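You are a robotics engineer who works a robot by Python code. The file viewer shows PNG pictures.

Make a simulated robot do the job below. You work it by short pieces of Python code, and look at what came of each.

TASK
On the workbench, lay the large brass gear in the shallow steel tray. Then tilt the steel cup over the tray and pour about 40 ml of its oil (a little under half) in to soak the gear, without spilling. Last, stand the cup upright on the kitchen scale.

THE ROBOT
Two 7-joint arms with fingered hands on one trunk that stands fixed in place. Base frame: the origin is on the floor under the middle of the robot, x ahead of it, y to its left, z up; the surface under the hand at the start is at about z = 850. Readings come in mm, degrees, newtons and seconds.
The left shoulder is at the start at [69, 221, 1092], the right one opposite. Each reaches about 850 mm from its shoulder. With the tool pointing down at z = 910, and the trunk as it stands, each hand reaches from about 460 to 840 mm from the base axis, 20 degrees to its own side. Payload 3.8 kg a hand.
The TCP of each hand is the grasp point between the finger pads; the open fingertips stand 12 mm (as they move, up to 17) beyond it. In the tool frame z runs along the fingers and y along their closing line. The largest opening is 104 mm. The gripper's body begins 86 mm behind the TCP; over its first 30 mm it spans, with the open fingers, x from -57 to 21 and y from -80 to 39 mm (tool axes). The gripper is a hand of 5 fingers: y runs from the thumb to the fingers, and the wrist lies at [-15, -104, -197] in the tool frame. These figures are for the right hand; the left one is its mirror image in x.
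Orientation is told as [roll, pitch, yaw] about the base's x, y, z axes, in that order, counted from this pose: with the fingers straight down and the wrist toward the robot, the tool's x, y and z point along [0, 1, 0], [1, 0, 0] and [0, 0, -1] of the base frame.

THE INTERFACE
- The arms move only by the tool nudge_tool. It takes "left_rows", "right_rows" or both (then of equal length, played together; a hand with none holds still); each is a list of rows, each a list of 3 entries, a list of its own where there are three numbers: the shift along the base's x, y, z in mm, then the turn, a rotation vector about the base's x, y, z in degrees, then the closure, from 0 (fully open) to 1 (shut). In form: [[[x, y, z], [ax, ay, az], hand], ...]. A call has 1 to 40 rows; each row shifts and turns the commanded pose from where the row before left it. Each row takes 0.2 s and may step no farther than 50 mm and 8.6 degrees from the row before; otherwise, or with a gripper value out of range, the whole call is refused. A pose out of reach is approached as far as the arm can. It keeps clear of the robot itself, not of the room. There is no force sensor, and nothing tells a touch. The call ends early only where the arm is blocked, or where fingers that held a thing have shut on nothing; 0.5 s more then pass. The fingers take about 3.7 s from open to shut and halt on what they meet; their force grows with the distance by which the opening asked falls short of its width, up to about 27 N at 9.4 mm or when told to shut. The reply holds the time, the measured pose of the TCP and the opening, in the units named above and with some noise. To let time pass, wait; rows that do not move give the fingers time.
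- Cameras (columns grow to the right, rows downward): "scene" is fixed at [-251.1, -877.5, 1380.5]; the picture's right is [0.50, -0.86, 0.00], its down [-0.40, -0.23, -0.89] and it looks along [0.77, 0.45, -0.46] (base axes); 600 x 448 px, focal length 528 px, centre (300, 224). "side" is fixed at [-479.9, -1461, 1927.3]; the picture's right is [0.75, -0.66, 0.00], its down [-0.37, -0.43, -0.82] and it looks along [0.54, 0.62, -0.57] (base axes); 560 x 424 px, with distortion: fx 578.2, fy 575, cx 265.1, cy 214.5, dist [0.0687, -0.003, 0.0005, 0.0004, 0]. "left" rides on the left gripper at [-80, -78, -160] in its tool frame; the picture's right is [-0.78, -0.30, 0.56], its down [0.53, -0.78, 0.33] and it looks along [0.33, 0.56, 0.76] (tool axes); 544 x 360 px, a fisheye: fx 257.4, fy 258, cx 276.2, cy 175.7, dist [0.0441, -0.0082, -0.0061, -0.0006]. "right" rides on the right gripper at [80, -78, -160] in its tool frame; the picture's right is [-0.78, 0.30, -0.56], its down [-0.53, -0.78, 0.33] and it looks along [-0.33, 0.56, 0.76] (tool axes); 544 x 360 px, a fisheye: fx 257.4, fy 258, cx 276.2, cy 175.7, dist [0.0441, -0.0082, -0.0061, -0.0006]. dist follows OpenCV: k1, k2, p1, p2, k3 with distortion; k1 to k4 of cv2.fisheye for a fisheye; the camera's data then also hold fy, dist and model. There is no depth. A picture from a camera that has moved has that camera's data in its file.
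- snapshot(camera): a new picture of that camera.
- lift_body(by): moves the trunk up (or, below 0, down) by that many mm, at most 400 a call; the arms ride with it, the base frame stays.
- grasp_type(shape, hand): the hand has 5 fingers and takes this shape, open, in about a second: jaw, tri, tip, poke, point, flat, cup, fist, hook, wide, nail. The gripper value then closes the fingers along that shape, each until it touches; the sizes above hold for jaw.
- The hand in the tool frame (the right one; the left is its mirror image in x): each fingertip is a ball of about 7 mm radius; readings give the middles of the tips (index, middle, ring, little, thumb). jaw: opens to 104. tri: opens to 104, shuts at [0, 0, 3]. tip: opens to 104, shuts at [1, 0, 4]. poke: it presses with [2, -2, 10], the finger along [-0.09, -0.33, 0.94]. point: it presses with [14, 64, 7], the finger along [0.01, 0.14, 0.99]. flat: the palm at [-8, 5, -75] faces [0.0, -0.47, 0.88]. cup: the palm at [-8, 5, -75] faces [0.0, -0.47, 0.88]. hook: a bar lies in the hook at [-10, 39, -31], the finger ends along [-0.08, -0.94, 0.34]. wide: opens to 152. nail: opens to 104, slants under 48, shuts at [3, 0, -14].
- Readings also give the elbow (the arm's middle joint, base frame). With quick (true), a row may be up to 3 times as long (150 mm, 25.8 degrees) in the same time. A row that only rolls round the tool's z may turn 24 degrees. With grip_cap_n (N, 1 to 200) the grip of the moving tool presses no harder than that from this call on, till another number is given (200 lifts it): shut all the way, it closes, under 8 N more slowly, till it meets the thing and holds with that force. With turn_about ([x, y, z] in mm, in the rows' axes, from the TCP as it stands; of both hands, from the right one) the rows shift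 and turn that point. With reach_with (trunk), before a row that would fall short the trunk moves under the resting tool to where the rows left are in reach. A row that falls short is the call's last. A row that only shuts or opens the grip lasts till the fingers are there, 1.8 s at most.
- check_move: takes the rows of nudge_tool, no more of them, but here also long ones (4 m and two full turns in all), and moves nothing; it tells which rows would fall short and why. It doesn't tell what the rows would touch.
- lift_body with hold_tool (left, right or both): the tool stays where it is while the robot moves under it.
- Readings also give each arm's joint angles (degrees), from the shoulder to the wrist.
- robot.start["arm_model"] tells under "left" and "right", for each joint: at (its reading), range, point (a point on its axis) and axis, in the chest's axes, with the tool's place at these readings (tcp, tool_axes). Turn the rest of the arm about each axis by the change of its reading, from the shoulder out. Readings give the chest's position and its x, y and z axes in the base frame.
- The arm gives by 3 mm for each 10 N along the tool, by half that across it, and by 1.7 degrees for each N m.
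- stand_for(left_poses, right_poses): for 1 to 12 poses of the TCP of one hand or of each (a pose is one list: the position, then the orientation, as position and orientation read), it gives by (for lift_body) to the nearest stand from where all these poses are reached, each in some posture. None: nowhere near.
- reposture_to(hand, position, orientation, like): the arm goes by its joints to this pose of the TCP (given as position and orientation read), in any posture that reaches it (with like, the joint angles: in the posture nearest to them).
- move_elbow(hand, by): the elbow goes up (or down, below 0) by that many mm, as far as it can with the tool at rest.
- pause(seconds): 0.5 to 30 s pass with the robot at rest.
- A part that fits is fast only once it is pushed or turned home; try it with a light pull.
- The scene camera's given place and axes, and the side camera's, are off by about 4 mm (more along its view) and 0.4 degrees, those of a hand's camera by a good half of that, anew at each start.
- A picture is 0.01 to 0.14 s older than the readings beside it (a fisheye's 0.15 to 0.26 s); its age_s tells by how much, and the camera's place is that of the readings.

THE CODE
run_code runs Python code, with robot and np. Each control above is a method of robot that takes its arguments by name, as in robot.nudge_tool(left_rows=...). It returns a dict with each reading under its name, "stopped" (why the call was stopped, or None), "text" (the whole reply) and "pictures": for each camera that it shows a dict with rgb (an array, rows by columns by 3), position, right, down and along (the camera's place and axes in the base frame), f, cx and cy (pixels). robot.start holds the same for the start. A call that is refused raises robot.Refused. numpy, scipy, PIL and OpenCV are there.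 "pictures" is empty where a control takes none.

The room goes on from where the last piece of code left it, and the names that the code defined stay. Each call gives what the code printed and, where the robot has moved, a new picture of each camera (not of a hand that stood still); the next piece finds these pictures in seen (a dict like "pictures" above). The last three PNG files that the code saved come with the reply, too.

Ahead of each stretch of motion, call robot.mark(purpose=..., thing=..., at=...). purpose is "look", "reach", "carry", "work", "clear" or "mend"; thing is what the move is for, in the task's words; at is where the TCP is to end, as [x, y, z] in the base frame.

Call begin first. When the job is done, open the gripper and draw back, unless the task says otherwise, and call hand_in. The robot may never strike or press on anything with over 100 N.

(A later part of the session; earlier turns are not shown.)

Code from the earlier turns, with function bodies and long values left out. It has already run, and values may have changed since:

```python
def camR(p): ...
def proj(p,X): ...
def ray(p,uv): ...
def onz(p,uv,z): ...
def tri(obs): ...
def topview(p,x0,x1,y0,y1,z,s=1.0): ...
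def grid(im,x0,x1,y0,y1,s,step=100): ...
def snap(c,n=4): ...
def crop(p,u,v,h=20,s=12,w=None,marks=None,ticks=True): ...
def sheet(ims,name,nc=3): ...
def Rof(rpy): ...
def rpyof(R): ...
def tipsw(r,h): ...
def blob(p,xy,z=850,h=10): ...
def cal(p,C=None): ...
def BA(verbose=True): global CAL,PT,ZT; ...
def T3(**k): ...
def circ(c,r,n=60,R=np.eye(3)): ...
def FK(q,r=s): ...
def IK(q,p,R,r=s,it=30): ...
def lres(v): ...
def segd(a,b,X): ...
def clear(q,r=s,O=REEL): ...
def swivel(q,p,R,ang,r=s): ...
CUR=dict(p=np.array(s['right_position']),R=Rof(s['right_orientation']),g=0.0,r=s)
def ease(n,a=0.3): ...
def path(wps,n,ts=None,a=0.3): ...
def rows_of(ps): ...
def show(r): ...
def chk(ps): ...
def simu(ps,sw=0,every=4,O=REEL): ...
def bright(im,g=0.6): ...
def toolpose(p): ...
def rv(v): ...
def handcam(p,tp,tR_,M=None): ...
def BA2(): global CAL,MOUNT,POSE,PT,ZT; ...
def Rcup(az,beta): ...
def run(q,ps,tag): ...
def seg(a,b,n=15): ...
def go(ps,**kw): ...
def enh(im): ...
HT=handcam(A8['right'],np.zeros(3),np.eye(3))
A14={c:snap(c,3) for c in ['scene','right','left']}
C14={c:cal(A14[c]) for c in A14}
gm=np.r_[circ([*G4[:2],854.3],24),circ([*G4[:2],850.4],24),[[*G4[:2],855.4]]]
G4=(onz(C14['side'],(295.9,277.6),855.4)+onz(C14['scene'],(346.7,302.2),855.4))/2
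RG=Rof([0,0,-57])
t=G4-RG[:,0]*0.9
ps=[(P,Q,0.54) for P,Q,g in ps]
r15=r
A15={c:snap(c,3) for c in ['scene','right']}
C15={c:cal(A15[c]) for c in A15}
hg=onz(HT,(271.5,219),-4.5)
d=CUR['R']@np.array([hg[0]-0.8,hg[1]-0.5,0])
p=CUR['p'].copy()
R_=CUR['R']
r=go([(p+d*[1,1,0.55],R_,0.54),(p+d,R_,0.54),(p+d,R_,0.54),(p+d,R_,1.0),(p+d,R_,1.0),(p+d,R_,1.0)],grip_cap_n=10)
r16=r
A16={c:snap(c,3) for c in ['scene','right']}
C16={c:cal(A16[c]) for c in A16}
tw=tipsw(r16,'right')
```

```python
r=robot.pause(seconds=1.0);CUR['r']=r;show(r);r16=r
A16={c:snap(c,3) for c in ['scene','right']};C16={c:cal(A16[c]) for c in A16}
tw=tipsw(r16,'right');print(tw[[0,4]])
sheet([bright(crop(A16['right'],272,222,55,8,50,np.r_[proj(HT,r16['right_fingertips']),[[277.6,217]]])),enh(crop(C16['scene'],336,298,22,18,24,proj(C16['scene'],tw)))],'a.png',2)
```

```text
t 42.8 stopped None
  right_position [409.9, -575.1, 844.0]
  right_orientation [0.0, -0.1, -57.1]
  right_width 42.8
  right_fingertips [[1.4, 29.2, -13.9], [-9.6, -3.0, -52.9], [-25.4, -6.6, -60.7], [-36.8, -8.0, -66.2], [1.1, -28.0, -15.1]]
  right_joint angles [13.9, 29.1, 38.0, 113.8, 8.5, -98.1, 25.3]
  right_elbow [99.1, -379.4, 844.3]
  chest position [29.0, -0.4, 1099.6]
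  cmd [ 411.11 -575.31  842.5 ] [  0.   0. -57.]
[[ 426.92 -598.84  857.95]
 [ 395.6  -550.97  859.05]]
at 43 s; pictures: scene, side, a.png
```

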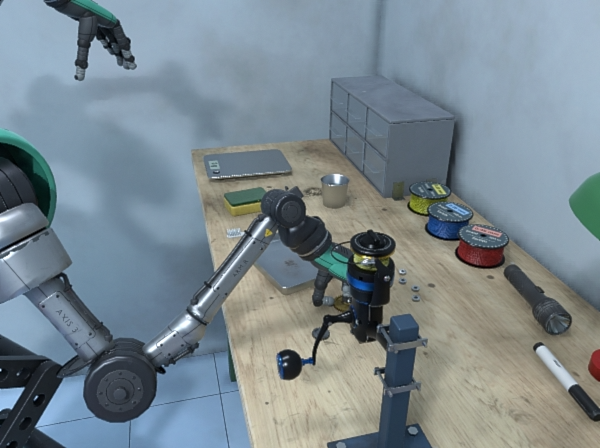

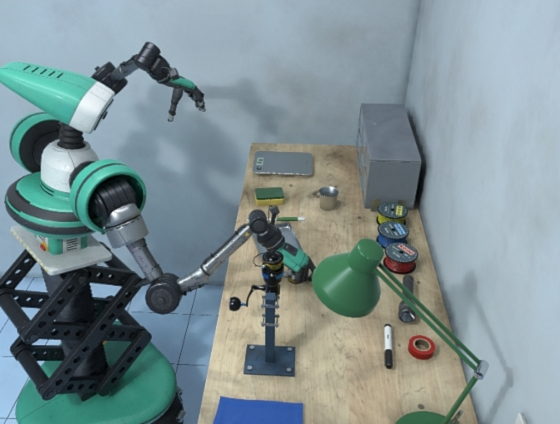

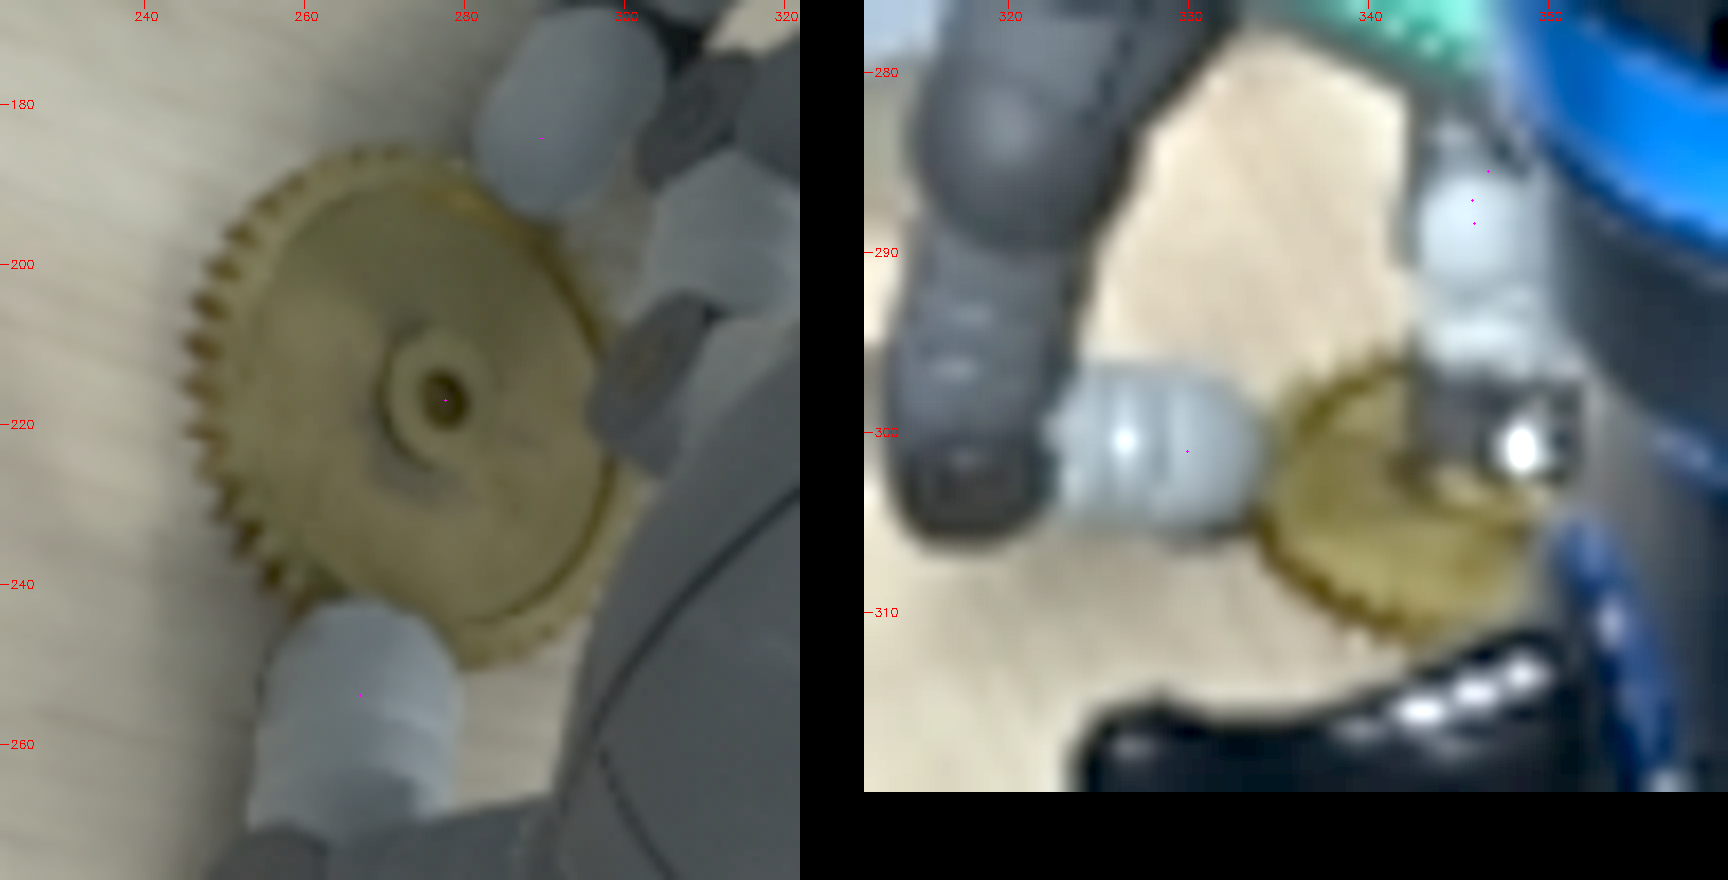

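```python
robot.mark(purpose='carry',thing='large brass gear',at=[468,-442,845])
p=CUR['p'].copy();R_=CUR['R']
r=go([(p+[0,0,z],R_,1.0) for z in(2,3.2,4,5.5,8,11)]);r17=r
A17={c:snap(c,3) for c in ['scene','right']};C17={c:cal(A17[c]) for c in A17}
tw=tipsw(r17,'right');print(tw[[0,4]])
sheet([bright(crop(A17['right'],272,222,55,8,50,np.r_[proj(HT,r17['right_fingertips']),[[277.6,217]]])),enh(crop(C17['scene'],336,298,22,18,24,proj(C17['scene'],tw)))],'a.png',2)
```

```text
t 44.4 stopped None
  right_position [410.4, -575.9, 853.8]
  right_orientation [-0.1, 0.0, -56.8]
  right_width 41.2
  right_fingertips [[0.8, 28.5, -13.5], [-9.1, -1.4, -57.8], [-25.3, -5.3, -63.6], [-37.1, -5.7, -69.7], [1.1, -28.0, -15.1]]
  right_joint angles [15.1, 30.1, 38.0, 113.9, 8.9, -99.8, 25.1]
  right_elbow [106.1, -382.9, 851.0]
  chest position [29.2, -0.8, 1099.6]
  cmd [ 411.11 -575.31  853.5 ] [  0.   0. -57.]
  + right joints allow a turn about the tool's z of [180.0, -150.0]
[[ 426.69 -599.3   867.3 ]
 [ 396.01 -551.85  868.9 ]]
at 44 s; pictures: scene, right, side, a.png
```

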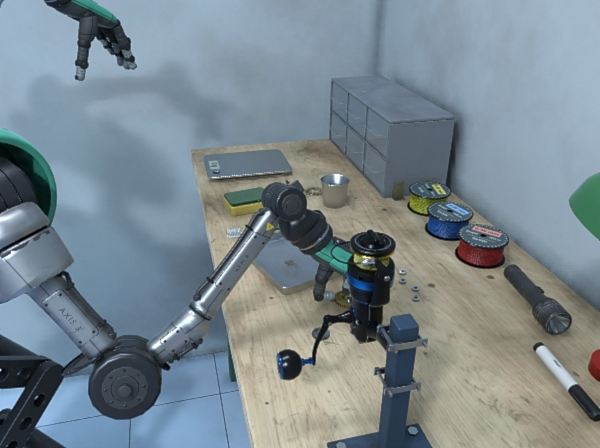

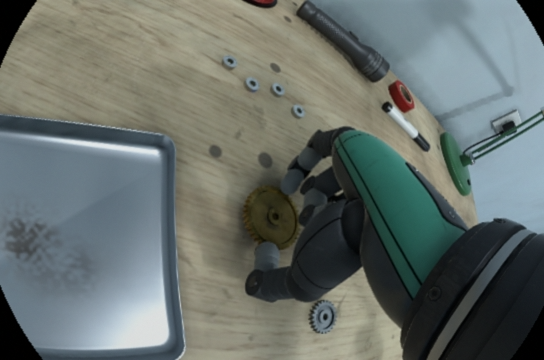

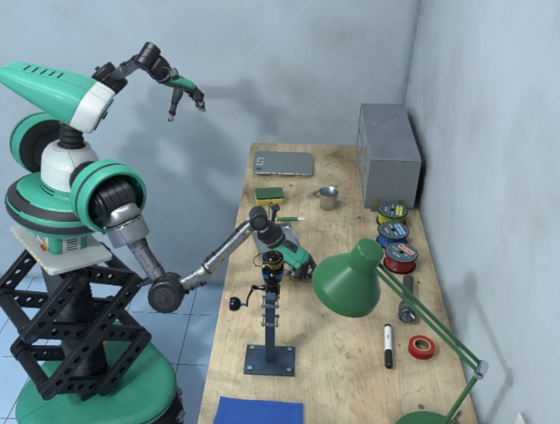

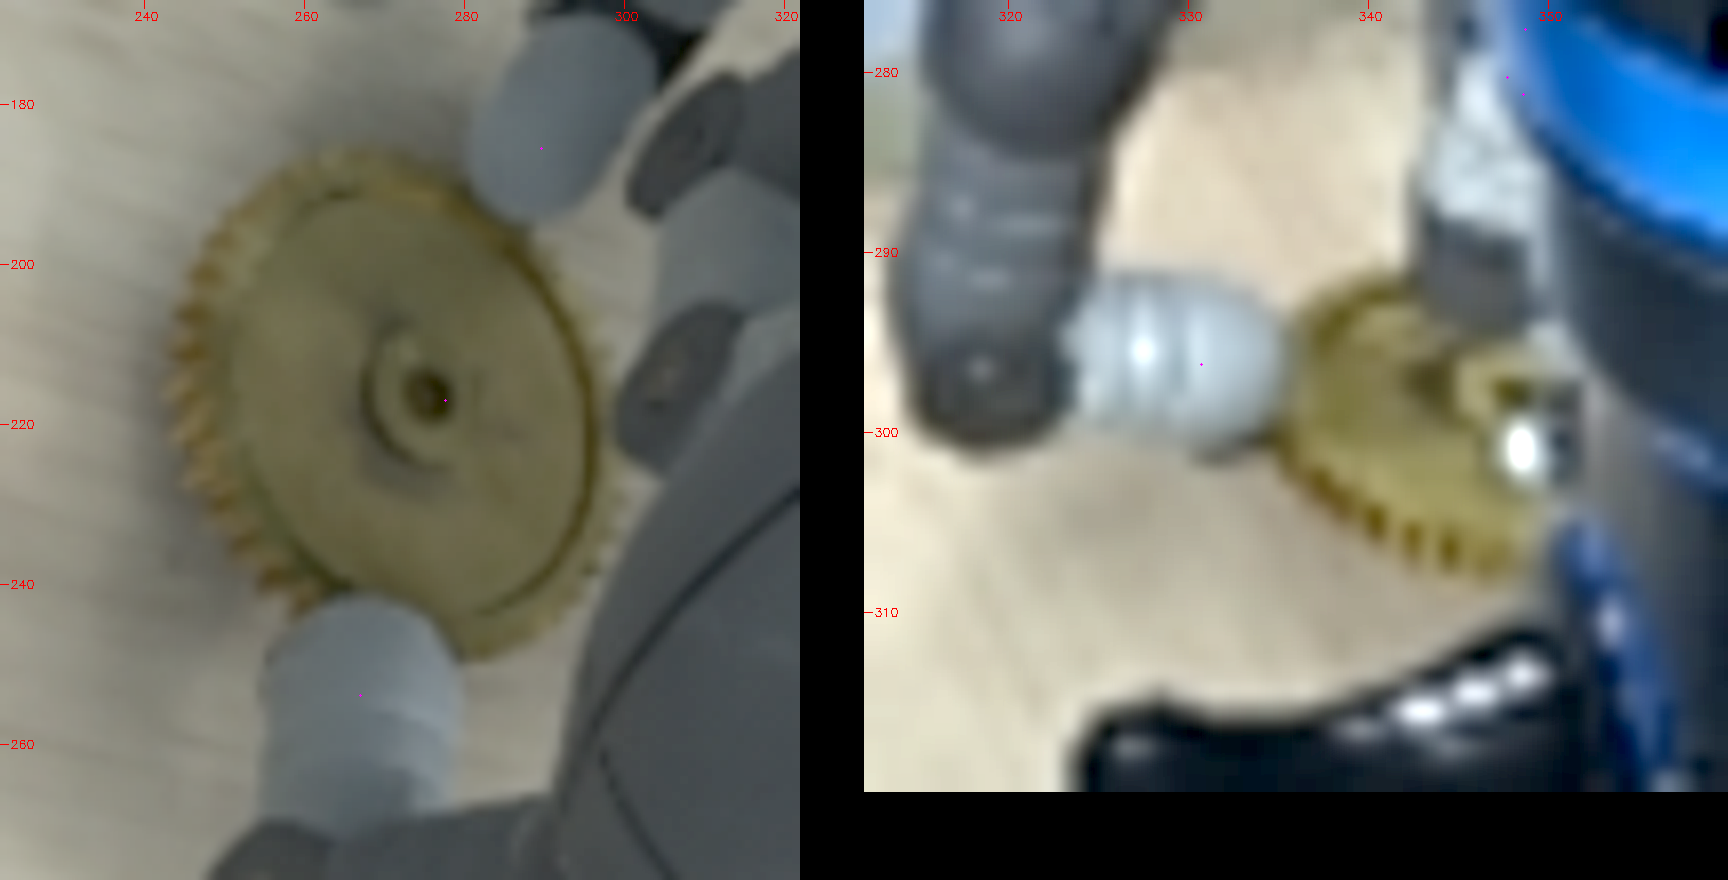

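```python
p=CUR['p'].copy();R_=CUR['R'];u=np.array([0.39,0.92,0])
r=go([(p+u*a+[0,0,z],R_,1.0) for a,z in((3,1),(9,2),(16,3),(23,3.5),(27,4))]);r18=r
A18={c:snap(c,3) for c in ['scene','right']};C18={c:cal(A18[c]) for c in A18}
sheet([bright(crop(A['right'],272,220,45,7,40,[[277.6,217]])) for A in(A16,A17,A18)]+[enh(crop(C18['scene'],330,290,18,15,18))],'a.png',3)
```

```text
t 45.8 stopped None
  right_position [420.4, -549.8, 856.8]
  right_orientation [-0.1, 0.0, -56.8]
  right_width 41.2
  right_fingertips [[0.8, 28.5, -13.5], [-9.1, -1.4, -57.8], [-24.8, -4.8, -64.8], [-36.3, -4.9, -70.1], [1.1, -28.0, -15.1]]
  right_joint angles [16.2, 29.2, 34.2, 116.4, 6.9, -102.2, 27.9]
  right_elbow [111.8, -380.8, 849.1]
  chest position [29.3, -0.8, 1099.6]
  cmd [ 421.64 -550.47  857.5 ] [  0.   0. -57.]
  + right joints allow a turn about the tool's z of [30.0, -150.0]
at 46 s; pictures: scene, right, side, a.png
```

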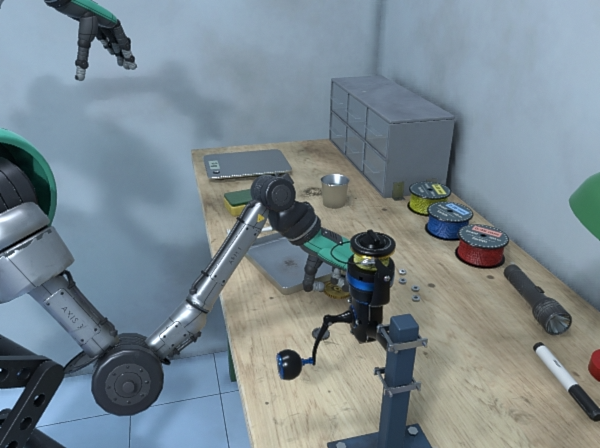

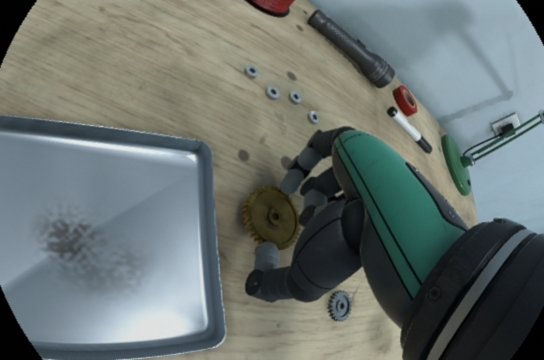

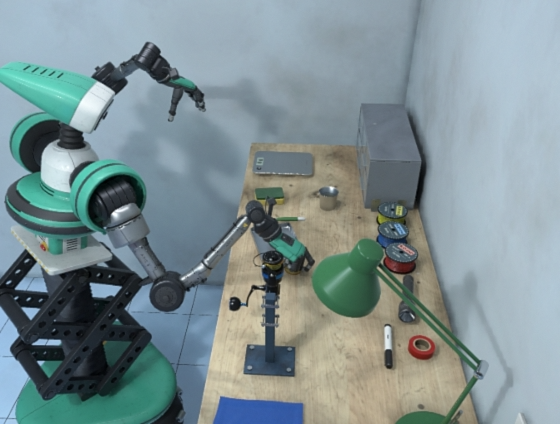

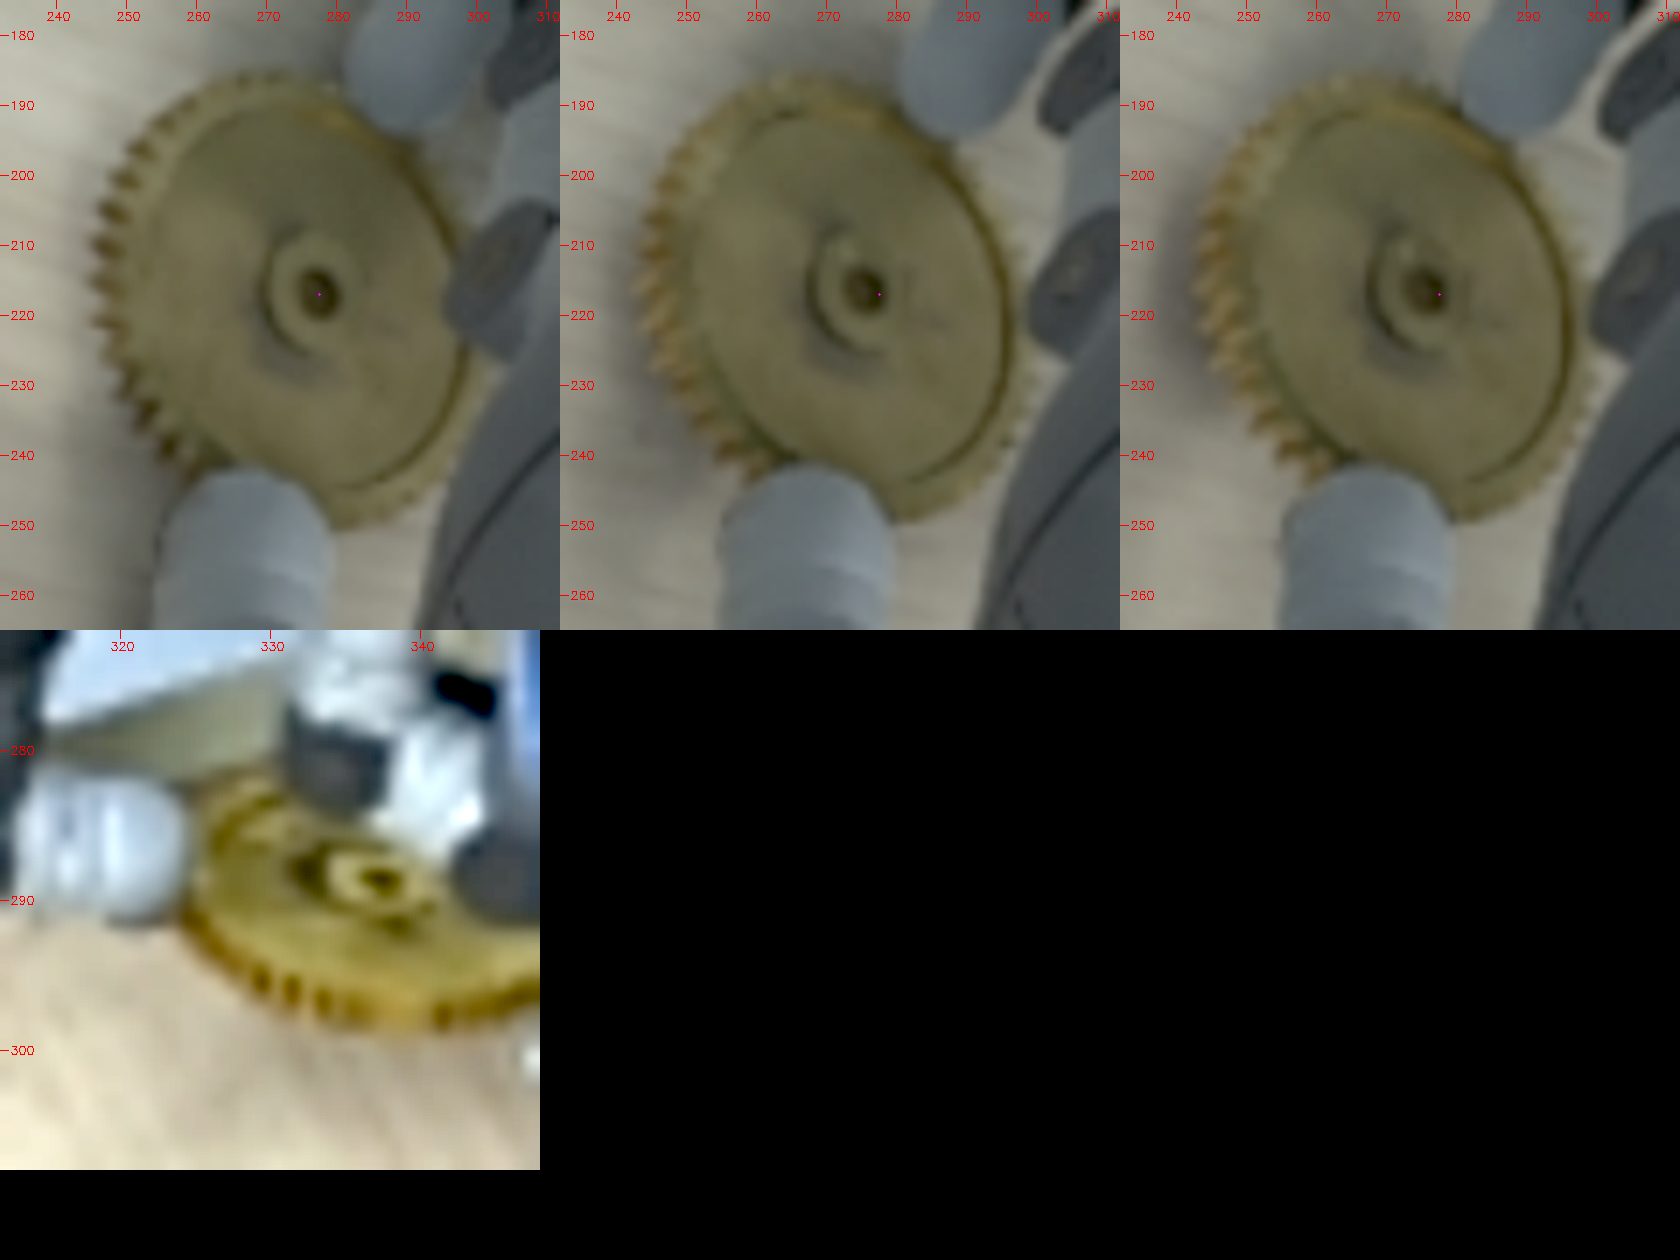

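```python
p=CUR['p'].copy();R_=CUR['R']
W=[(p+u*a+[0,0,z],R_,1.0) for a,z in((8,9),(22,14),(70,14),(98,6),(113,-6),(116,-11.5))]
ps=path(W,24,a=0.2)
rr=rows_of(ps);print(np.array([x[0] for x in rr]).T)
r=go(ps);r19=r
A19={c:snap(c,3) for c in ['scene','right']};C19={c:cal(A19[c]) for c in A19}
sheet([bright(crop(A19['right'],272,220,45,8,40,[[277.6,217]])),enh(crop(C19['scene'],295,255,45,9,55))],'a.png',2)
```

```text
[[ 0.22  0.69  1.21  1.74  2.3   2.44  2.4   2.44  2.48  2.49  2.49  2.48  2.45  2.42  2.45  2.44  2.37  2.24  2.12  2.04  1.62  1.03  0.53  0.17]
 [ 0.52  1.63  2.85  4.09  5.41  5.74  5.66  5.77  5.84  5.88  5.88  5.85  5.79  5.71  5.77  5.75  5.59  5.28  5.01  4.8   3.83  2.42  1.26  0.39]
 [ 0.95  2.61  3.48  3.05  2.7   1.21  0.    0.    0.    0.    0.    0.    0.   -0.09 -0.93 -1.72 -2.23 -2.47 -2.86 -3.87 -4.1  -3.58 -2.69 -0.96]]
t 50.9 stopped None
  right_position [465.5, -444.5, 848.7]
  right_orientation [0.0, -0.5, -57.1]
  right_width 41.6
  right_fingertips [[1.4, 27.7, -13.7], [-9.1, -1.4, -57.8], [-24.8, -4.8, -64.8], [-36.3, -4.9, -70.1], [1.1, -28.0, -15.1]]
  right_joint angles [21.1, 25.5, 15.3, 120.7, -2.6, -108.1, 40.6]
  right_elbow [136.8, -353.1, 841.6]
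  chest position [29.9, 0.6, 1101.0]
  cmd [ 466.88 -443.75  846.  ] [  0.   0. -57.]
  + right joints allow a turn about the tool's z of [170.0, -240.0]
at 51 s; pictures: scene, right, side, a.png
```

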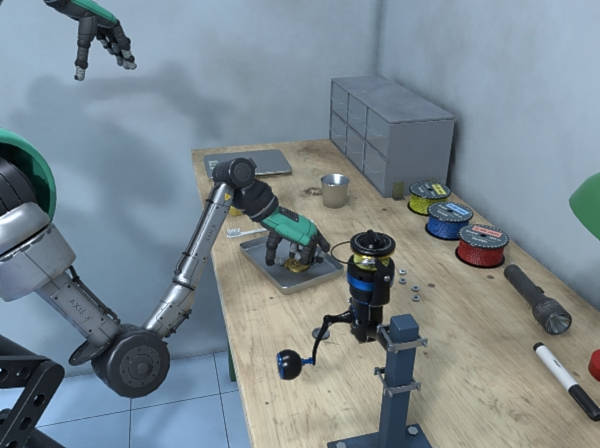

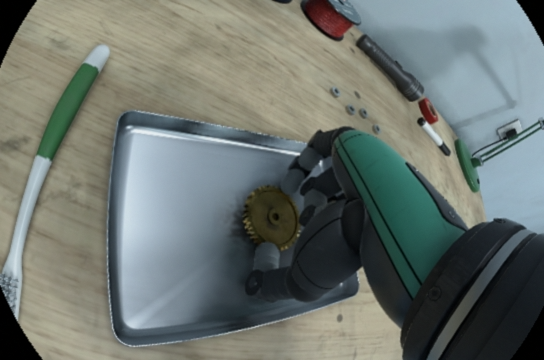

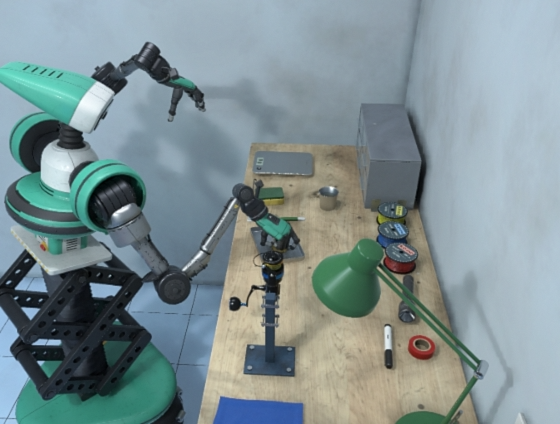

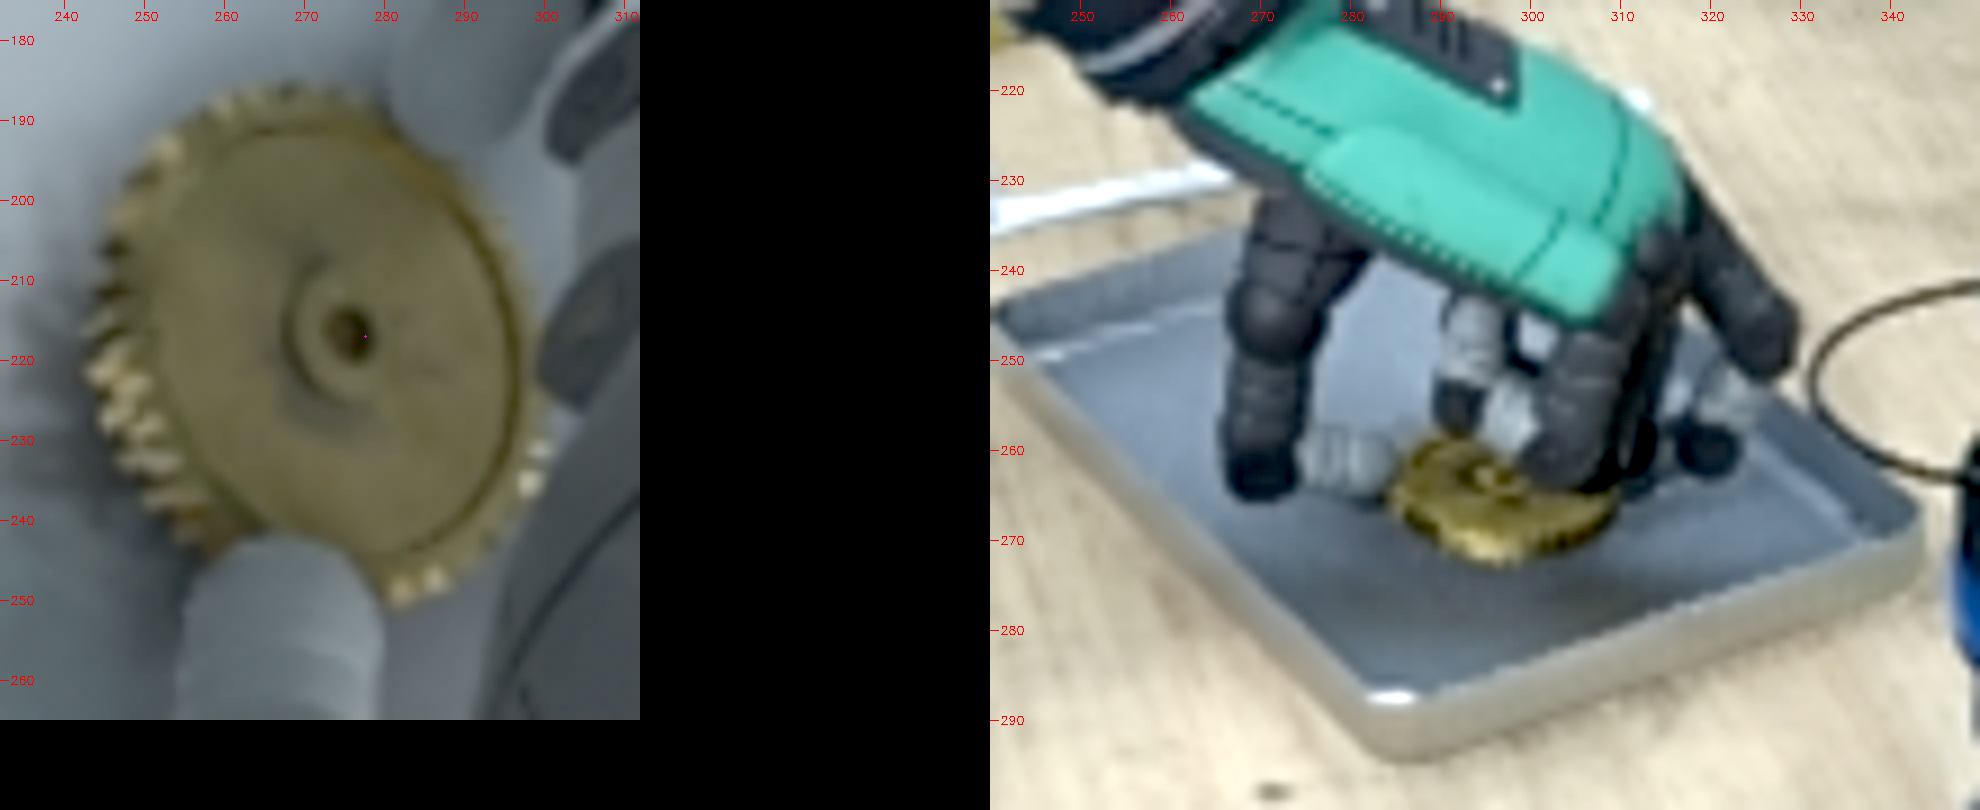

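```python
p=CUR['p'].copy();R_=CUR['R']
r=go([(p+[0,0,-2],R_,1.0),(p+[0,0,-3],R_,1.0)])
robot.mark(purpose='clear',thing='large brass gear',at=[485,-440,890])
p=CUR['p'].copy()
ps=[(p,R_,0.5),(p+[0,0,3],R_,0.5),(p+[1,0,14],R_,0.48),(p+[6,1,29],rv([0,-3,0])@R_,0.42),(p+[14,3,41],rv([0,-7,0])@R_,0.35),(p+[19,4,46],rv([0,-10,0])@R_,0.3)]
r=go(ps)
robot.mark(purpose='reach',thing='steel cup',at=[746,-376,890])
r=robot.grasp_type(shape='tri',hand='right');CUR.update(g=0.0,r=r)
CUP=np.r_[PT['rim'][:2],ZT];print(CUP,PT['rim'])
RC=Rcup(5,35);GP=CUP+[0,0,38]-RC[:,2]*3.7
ps=path([(GP-RC[:,2]*60,RC,0.0)],14)
chk(ps);run(np.array(r['right_joint angles']),ps,'reach')
```

```text
t 51.5 stopped None
  right_position [464.3, -443.9, 847.8]
  right_orientation [0.1, -0.7, -57.0]
  right_width 42.2
  right_fingertips [[1.0, 27.6, -15.1], [-9.1, -1.4, -57.8], [-24.8, -4.8, -64.8], [-36.3, -4.9, -70.1], [1.1, -28.0, -15.1]]
  right_joint angles [20.8, 25.3, 15.3, 120.8, -2.8, -107.6, 40.8]
  right_elbow [136.4, -352.6, 838.8]
  chest position [29.5, 0.9, 1101.0]
  cmd [ 466.88 -443.75  843.  ] [  0.   0. -57.]
  + right joints allow a turn about the tool's z of [170.0, -240.0]
t 54.0 stopped None
  right_position [484.4, -440.6, 888.9]
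  right_orientation [8.3, -5.4, -57.3]
  right_width 73.0
  right_fingertips [[0.3, 43.7, 3.3], [-8.3, -2.6, -47.3], [-25.1, -6.7, -57.1], [-37.1, -7.8, -64.3], [0.3, -43.3, 3.2]]
  right_joint angles [23.4, 24.0, 17.2, 124.2, -2.0, -105.0, 42.2]
  right_elbow [147.5, -350.4, 843.2]
  chest position [30.3, 0.4, 1100.9]
  cmd [ 485.88 -439.75  889.  ] [  8.41  -5.43 -57.4 ]
  + right joints allow a turn about the tool's z of [20.0, -240.0]
[ 748.68 -375.91  850.41] [ 748.68 -375.91  910.32]
max step 20.2 4.8 14
every row is in reach
right fingertips at the last pose, as now bent (base frame): [[708.0, -437.0, 930.0], [698.0, -433.0, 916.0], [636.0, -379.0, 936.0], [623.0, -379.0, 931.0], [691.0, -320.0, 925.0]]
reach [-104.   69.   -0.  214.   77.   54.] [ 42.   4.   8.  96. -27. -69.  91.] [ 240. -246.  854.] [ 518. -291. 1026.]
at 55 s; pictures: scene, right, side
```

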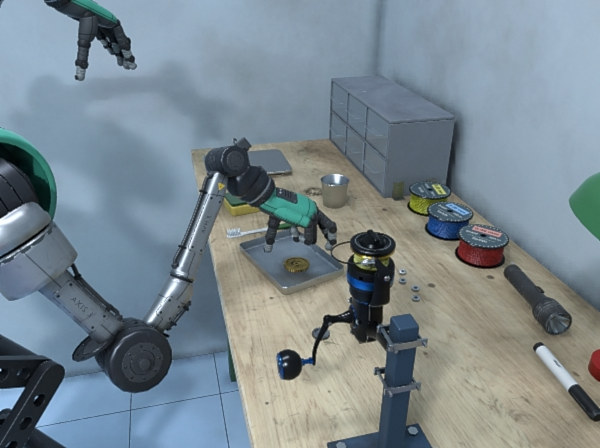

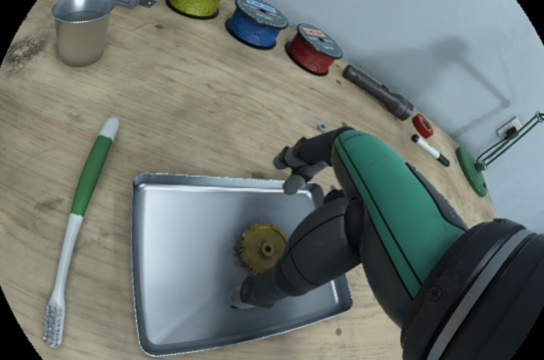

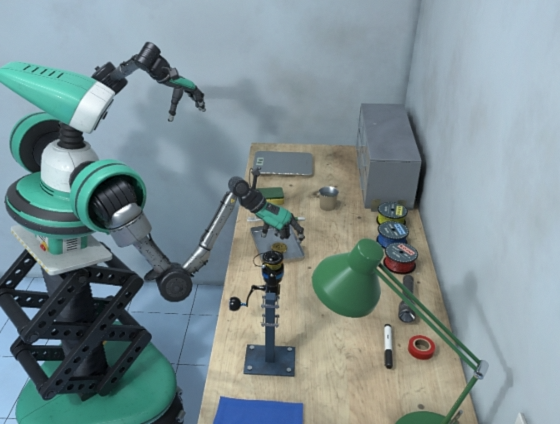

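```python
r=go(ps);r20=r
A20={c:snap(c,6) for c in ['scene','right','left']};C20={c:cal(A20[c]) for c in A20}
H=handcam(A20['right'],np.array(r['right_position']),Rof(r['right_orientation']))
cm=np.r_[circ(CUP+[0,0,60],32.5),circ(CUP,26)]
uv=proj(H,CUP+[0,0,35])[0]
sheet([crop(H,uv[0],uv[1],58,12,58,proj(H,cm))],'a.png',1)
```

```text
t 60.1 stopped None
  right_position [695.6, -380.5, 925.7]
  right_orientation [55.0, 0.0, -84.8]
  right_width 98.1
  right_fingertips [[8.2, 58.5, 3.3], [-8.8, 59.0, 3.7], [-25.1, -7.1, -54.9], [-36.5, -7.8, -62.1], [0.4, -61.1, 1.1]]
  right_joint angles [41.2, 12.8, 1.2, 96.3, -21.7, -72.4, 98.6]
  right_elbow [232.9, -287.1, 856.9]
  chest position [30.3, 0.2, 1101.0]
  cmd [ 696.7  -380.45  924.95] [ 55.   0. -85.]
  + right joints allow a turn about the tool's z of [160.0, -360.0]
at 60 s; pictures: scene, right, side, a.png
```

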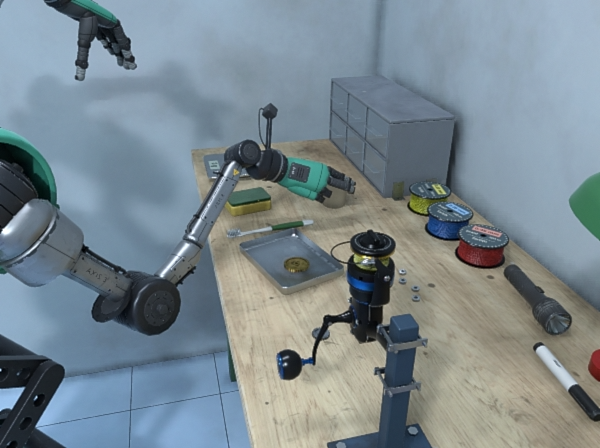

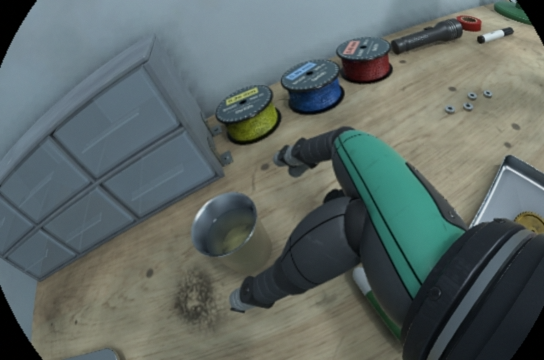

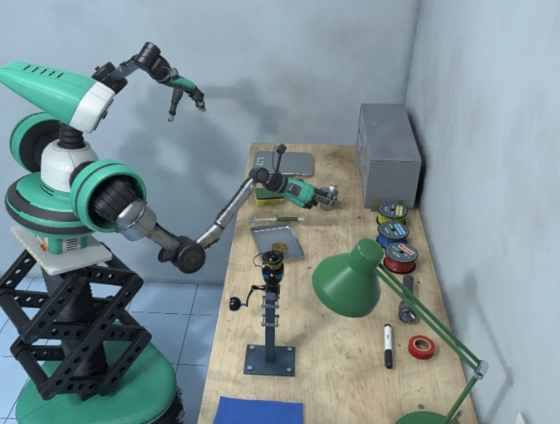

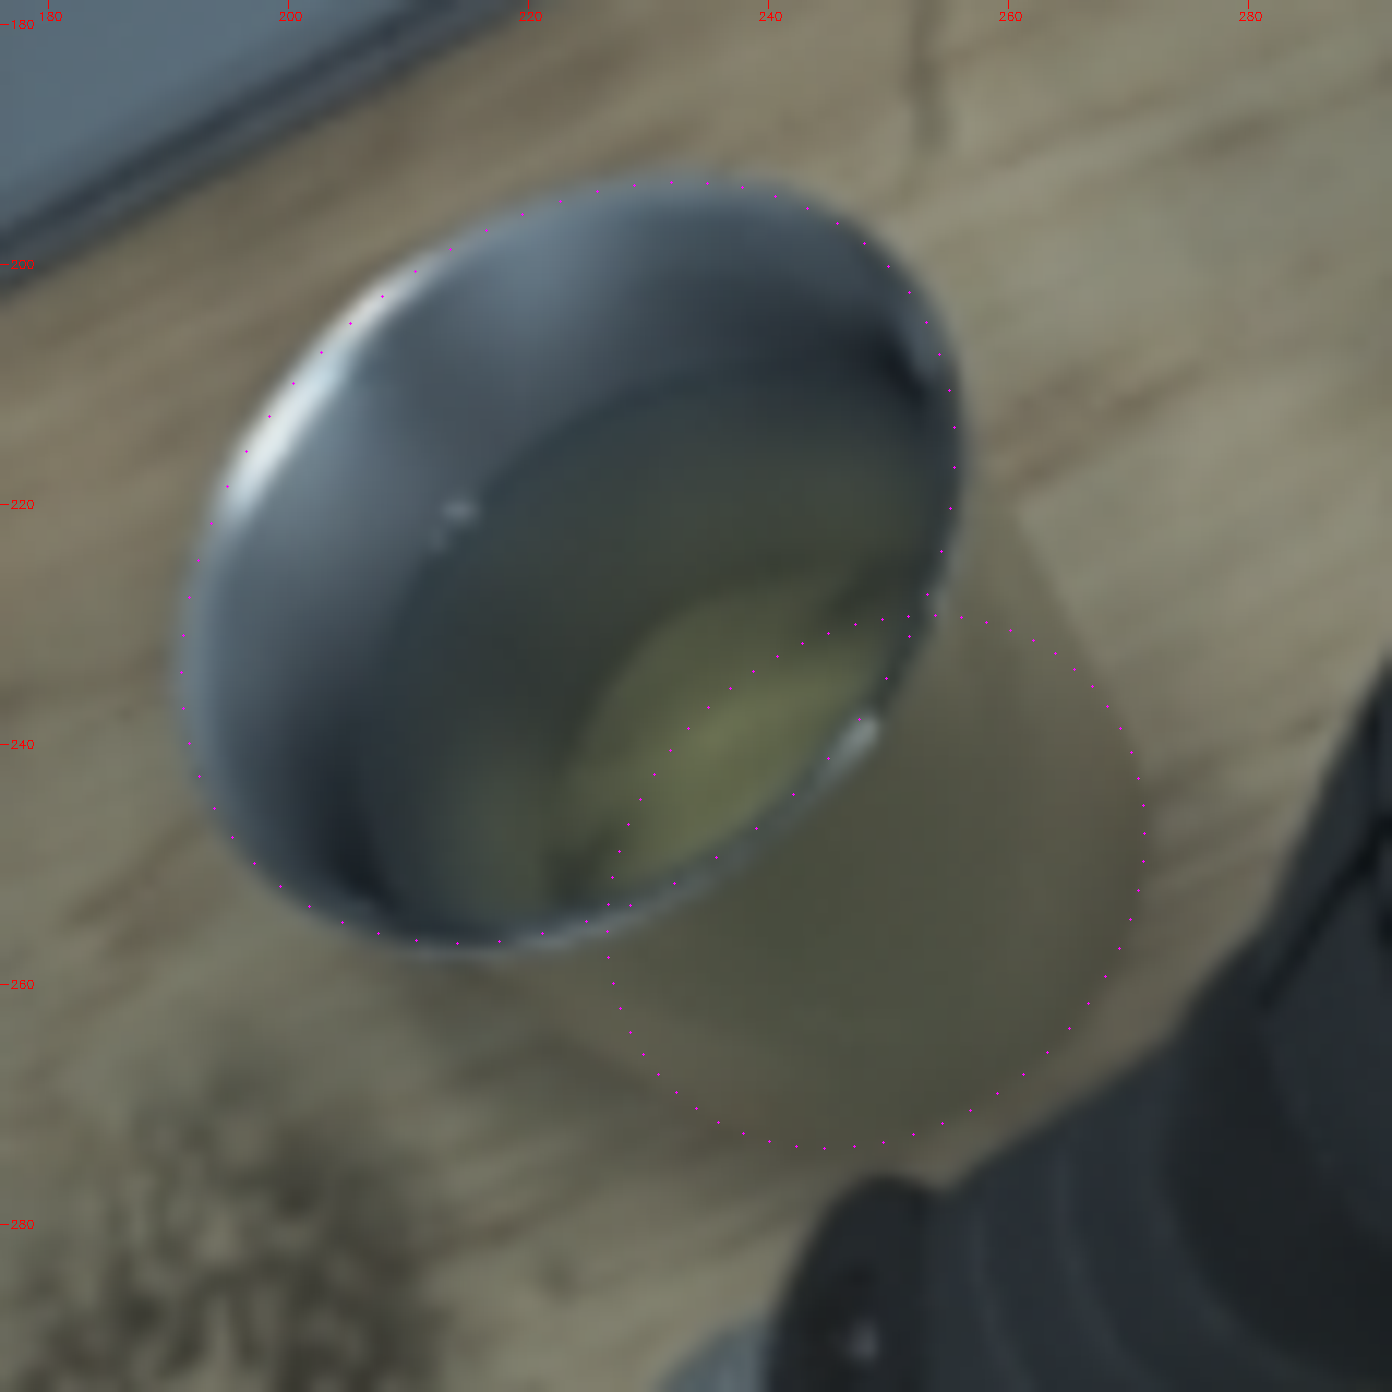

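```python
e=np.array(r20['right_position'])-CUR['p']
ps=path([(GP-e*0.7,RC,0.15)],7)
r=go(ps);r21=r
A21={c:snap(c,8) for c in ['right','left','side']}
H=handcam(A21['right'],np.array(r['right_position']),Rof(r['right_orientation']))
print(Rof(r['right_orientation']).T@(CUP+[0,0,38]-r['right_position']))
r=go([(CUR['p'],RC,1.0),(CUR['p'],RC,1.0),(CUR['p'],RC,1.0)],grip_cap_n=18);r22=r
A22={c:snap(c,8) for c in ['right','left','side']}
cm=np.r_[circ(CUP+[0,0,60],33.3),circ(CUP,26)]
uv=proj(H,CUP+[0,0,45])[0]
sheet([bright(crop(A['right'],uv[0],uv[1],66,7,66,proj(H,cm))) for A in(A21,A22)],'a.png',2)
```

```text
t 64.1 stopped None
  right_position [744.6, -375.8, 890.1]
  right_orientation [55.0, 0.0, -84.8]
  right_width 88.1
  right_fingertips [[9.6, 51.0, 4.3], [-8.5, 50.4, 4.0], [-25.1, -7.1, -54.9], [-36.5, -7.8, -62.1], [0.4, -52.5, 3.6]]
  right_joint angles [47.2, 12.8, -2.8, 80.8, -24.0, -64.5, 105.2]
  right_elbow [258.1, -283.2, 876.2]
  chest position [30.6, -0.0, 1099.3]
  cmd [ 746.43 -376.14  890.01] [ 55.   0. -85.]
  + right joints allow a turn about the tool's z of [130.0, -360.0]
[0.95 0.48 4.29]
t 66.4 stopped None
  right_position [744.4, -375.9, 889.9]
  right_orientation [55.0, 0.0, -84.8]
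  right_width 52.3
  right_fingertips [[9.1, 34.7, 3.9], [-8.3, 33.9, 3.7], [-25.3, -7.3, -62.0], [-36.1, -6.9, -67.1], [-0.6, -34.1, 3.0]]
  right_joint angles [47.2, 12.7, -2.8, 80.8, -24.0, -64.5, 105.2]
  right_elbow [258.1, -283.2, 876.2]
  chest position [30.6, -0.0, 1099.3]
  cmd [ 746.43 -376.14  890.01] [ 55.  -0. -85.]
  + right joints allow a turn about the tool's z of [130.0, -360.0]
at 66 s; pictures: scene, right, side, a.png
```

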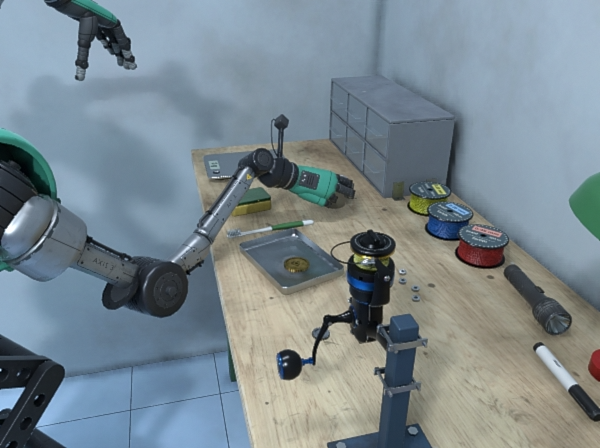

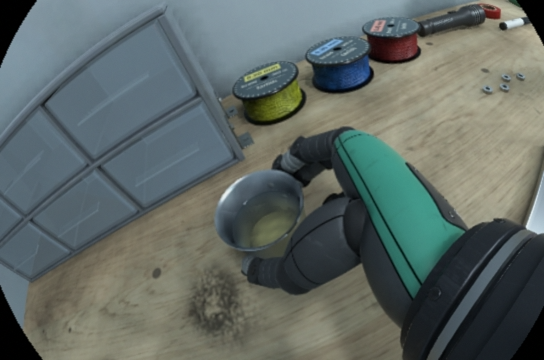

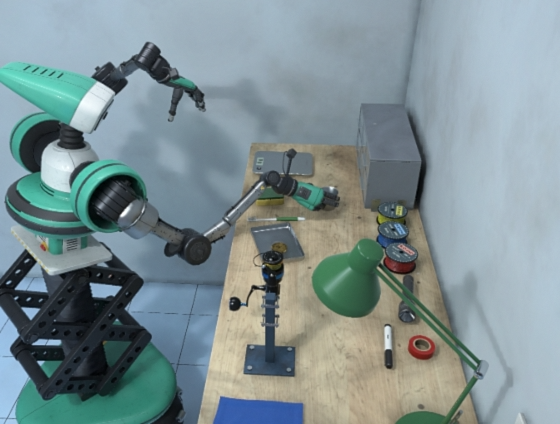

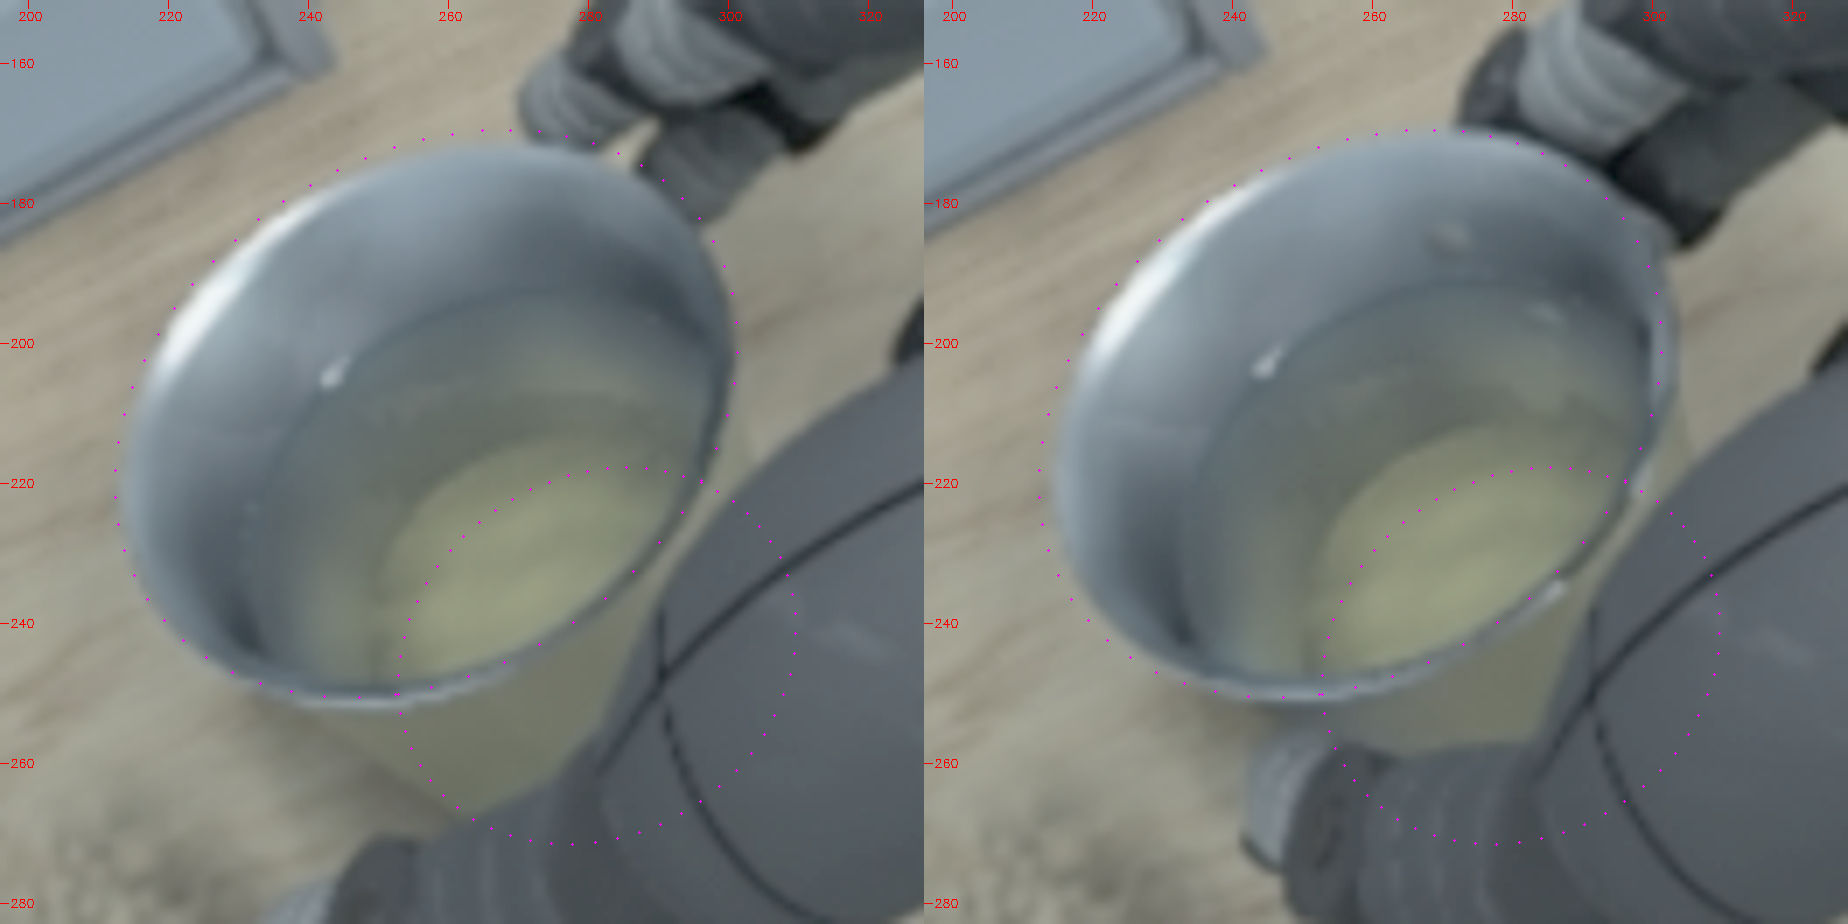

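```python
from scipy.ndimage import map_coordinates, gaussian_filter
def samp(img,uv): return map_coordinates(img,[uv[:,1]-0.5,uv[:,0]-0.5],order=3,mode='nearest')
def edgeim(p,u,v,h,s,sig=0.7,gain=25):
    a=np.log(p['rgb'].astype(float)+8)
    g=np.sqrt(sum(gaussian_filter(a[...,c],sig,order=o)**2 for c in range(3) for o in((0,1),(1,0))))
    q=dict(p);q['rgb']=np.repeat((255*np.clip(g*gain/4,0,1)**0.6).astype('u1')[...,None],3,2)
    return q
H20=handcam(A20['right'],np.array(r20['right_position']),Rof(r20['right_orientation']))
H21=handcam(A21['right'],np.array(r21['right_position']),Rof(r21['right_orientation']))
sheet([crop(edgeim(H20,0,0,0,0),232,234,50,9,50),crop(edgeim(H21,0,0,0,0),260,218,55,9,55)],'a.png',2)
sheet([enh(crop(A19['scene'],335,190,20,20,20)),enh(crop(A14['left'],417,48,20,20,20))],'b.png',2)
```

```text
at 66 s; pictures: a.png, b.png
```

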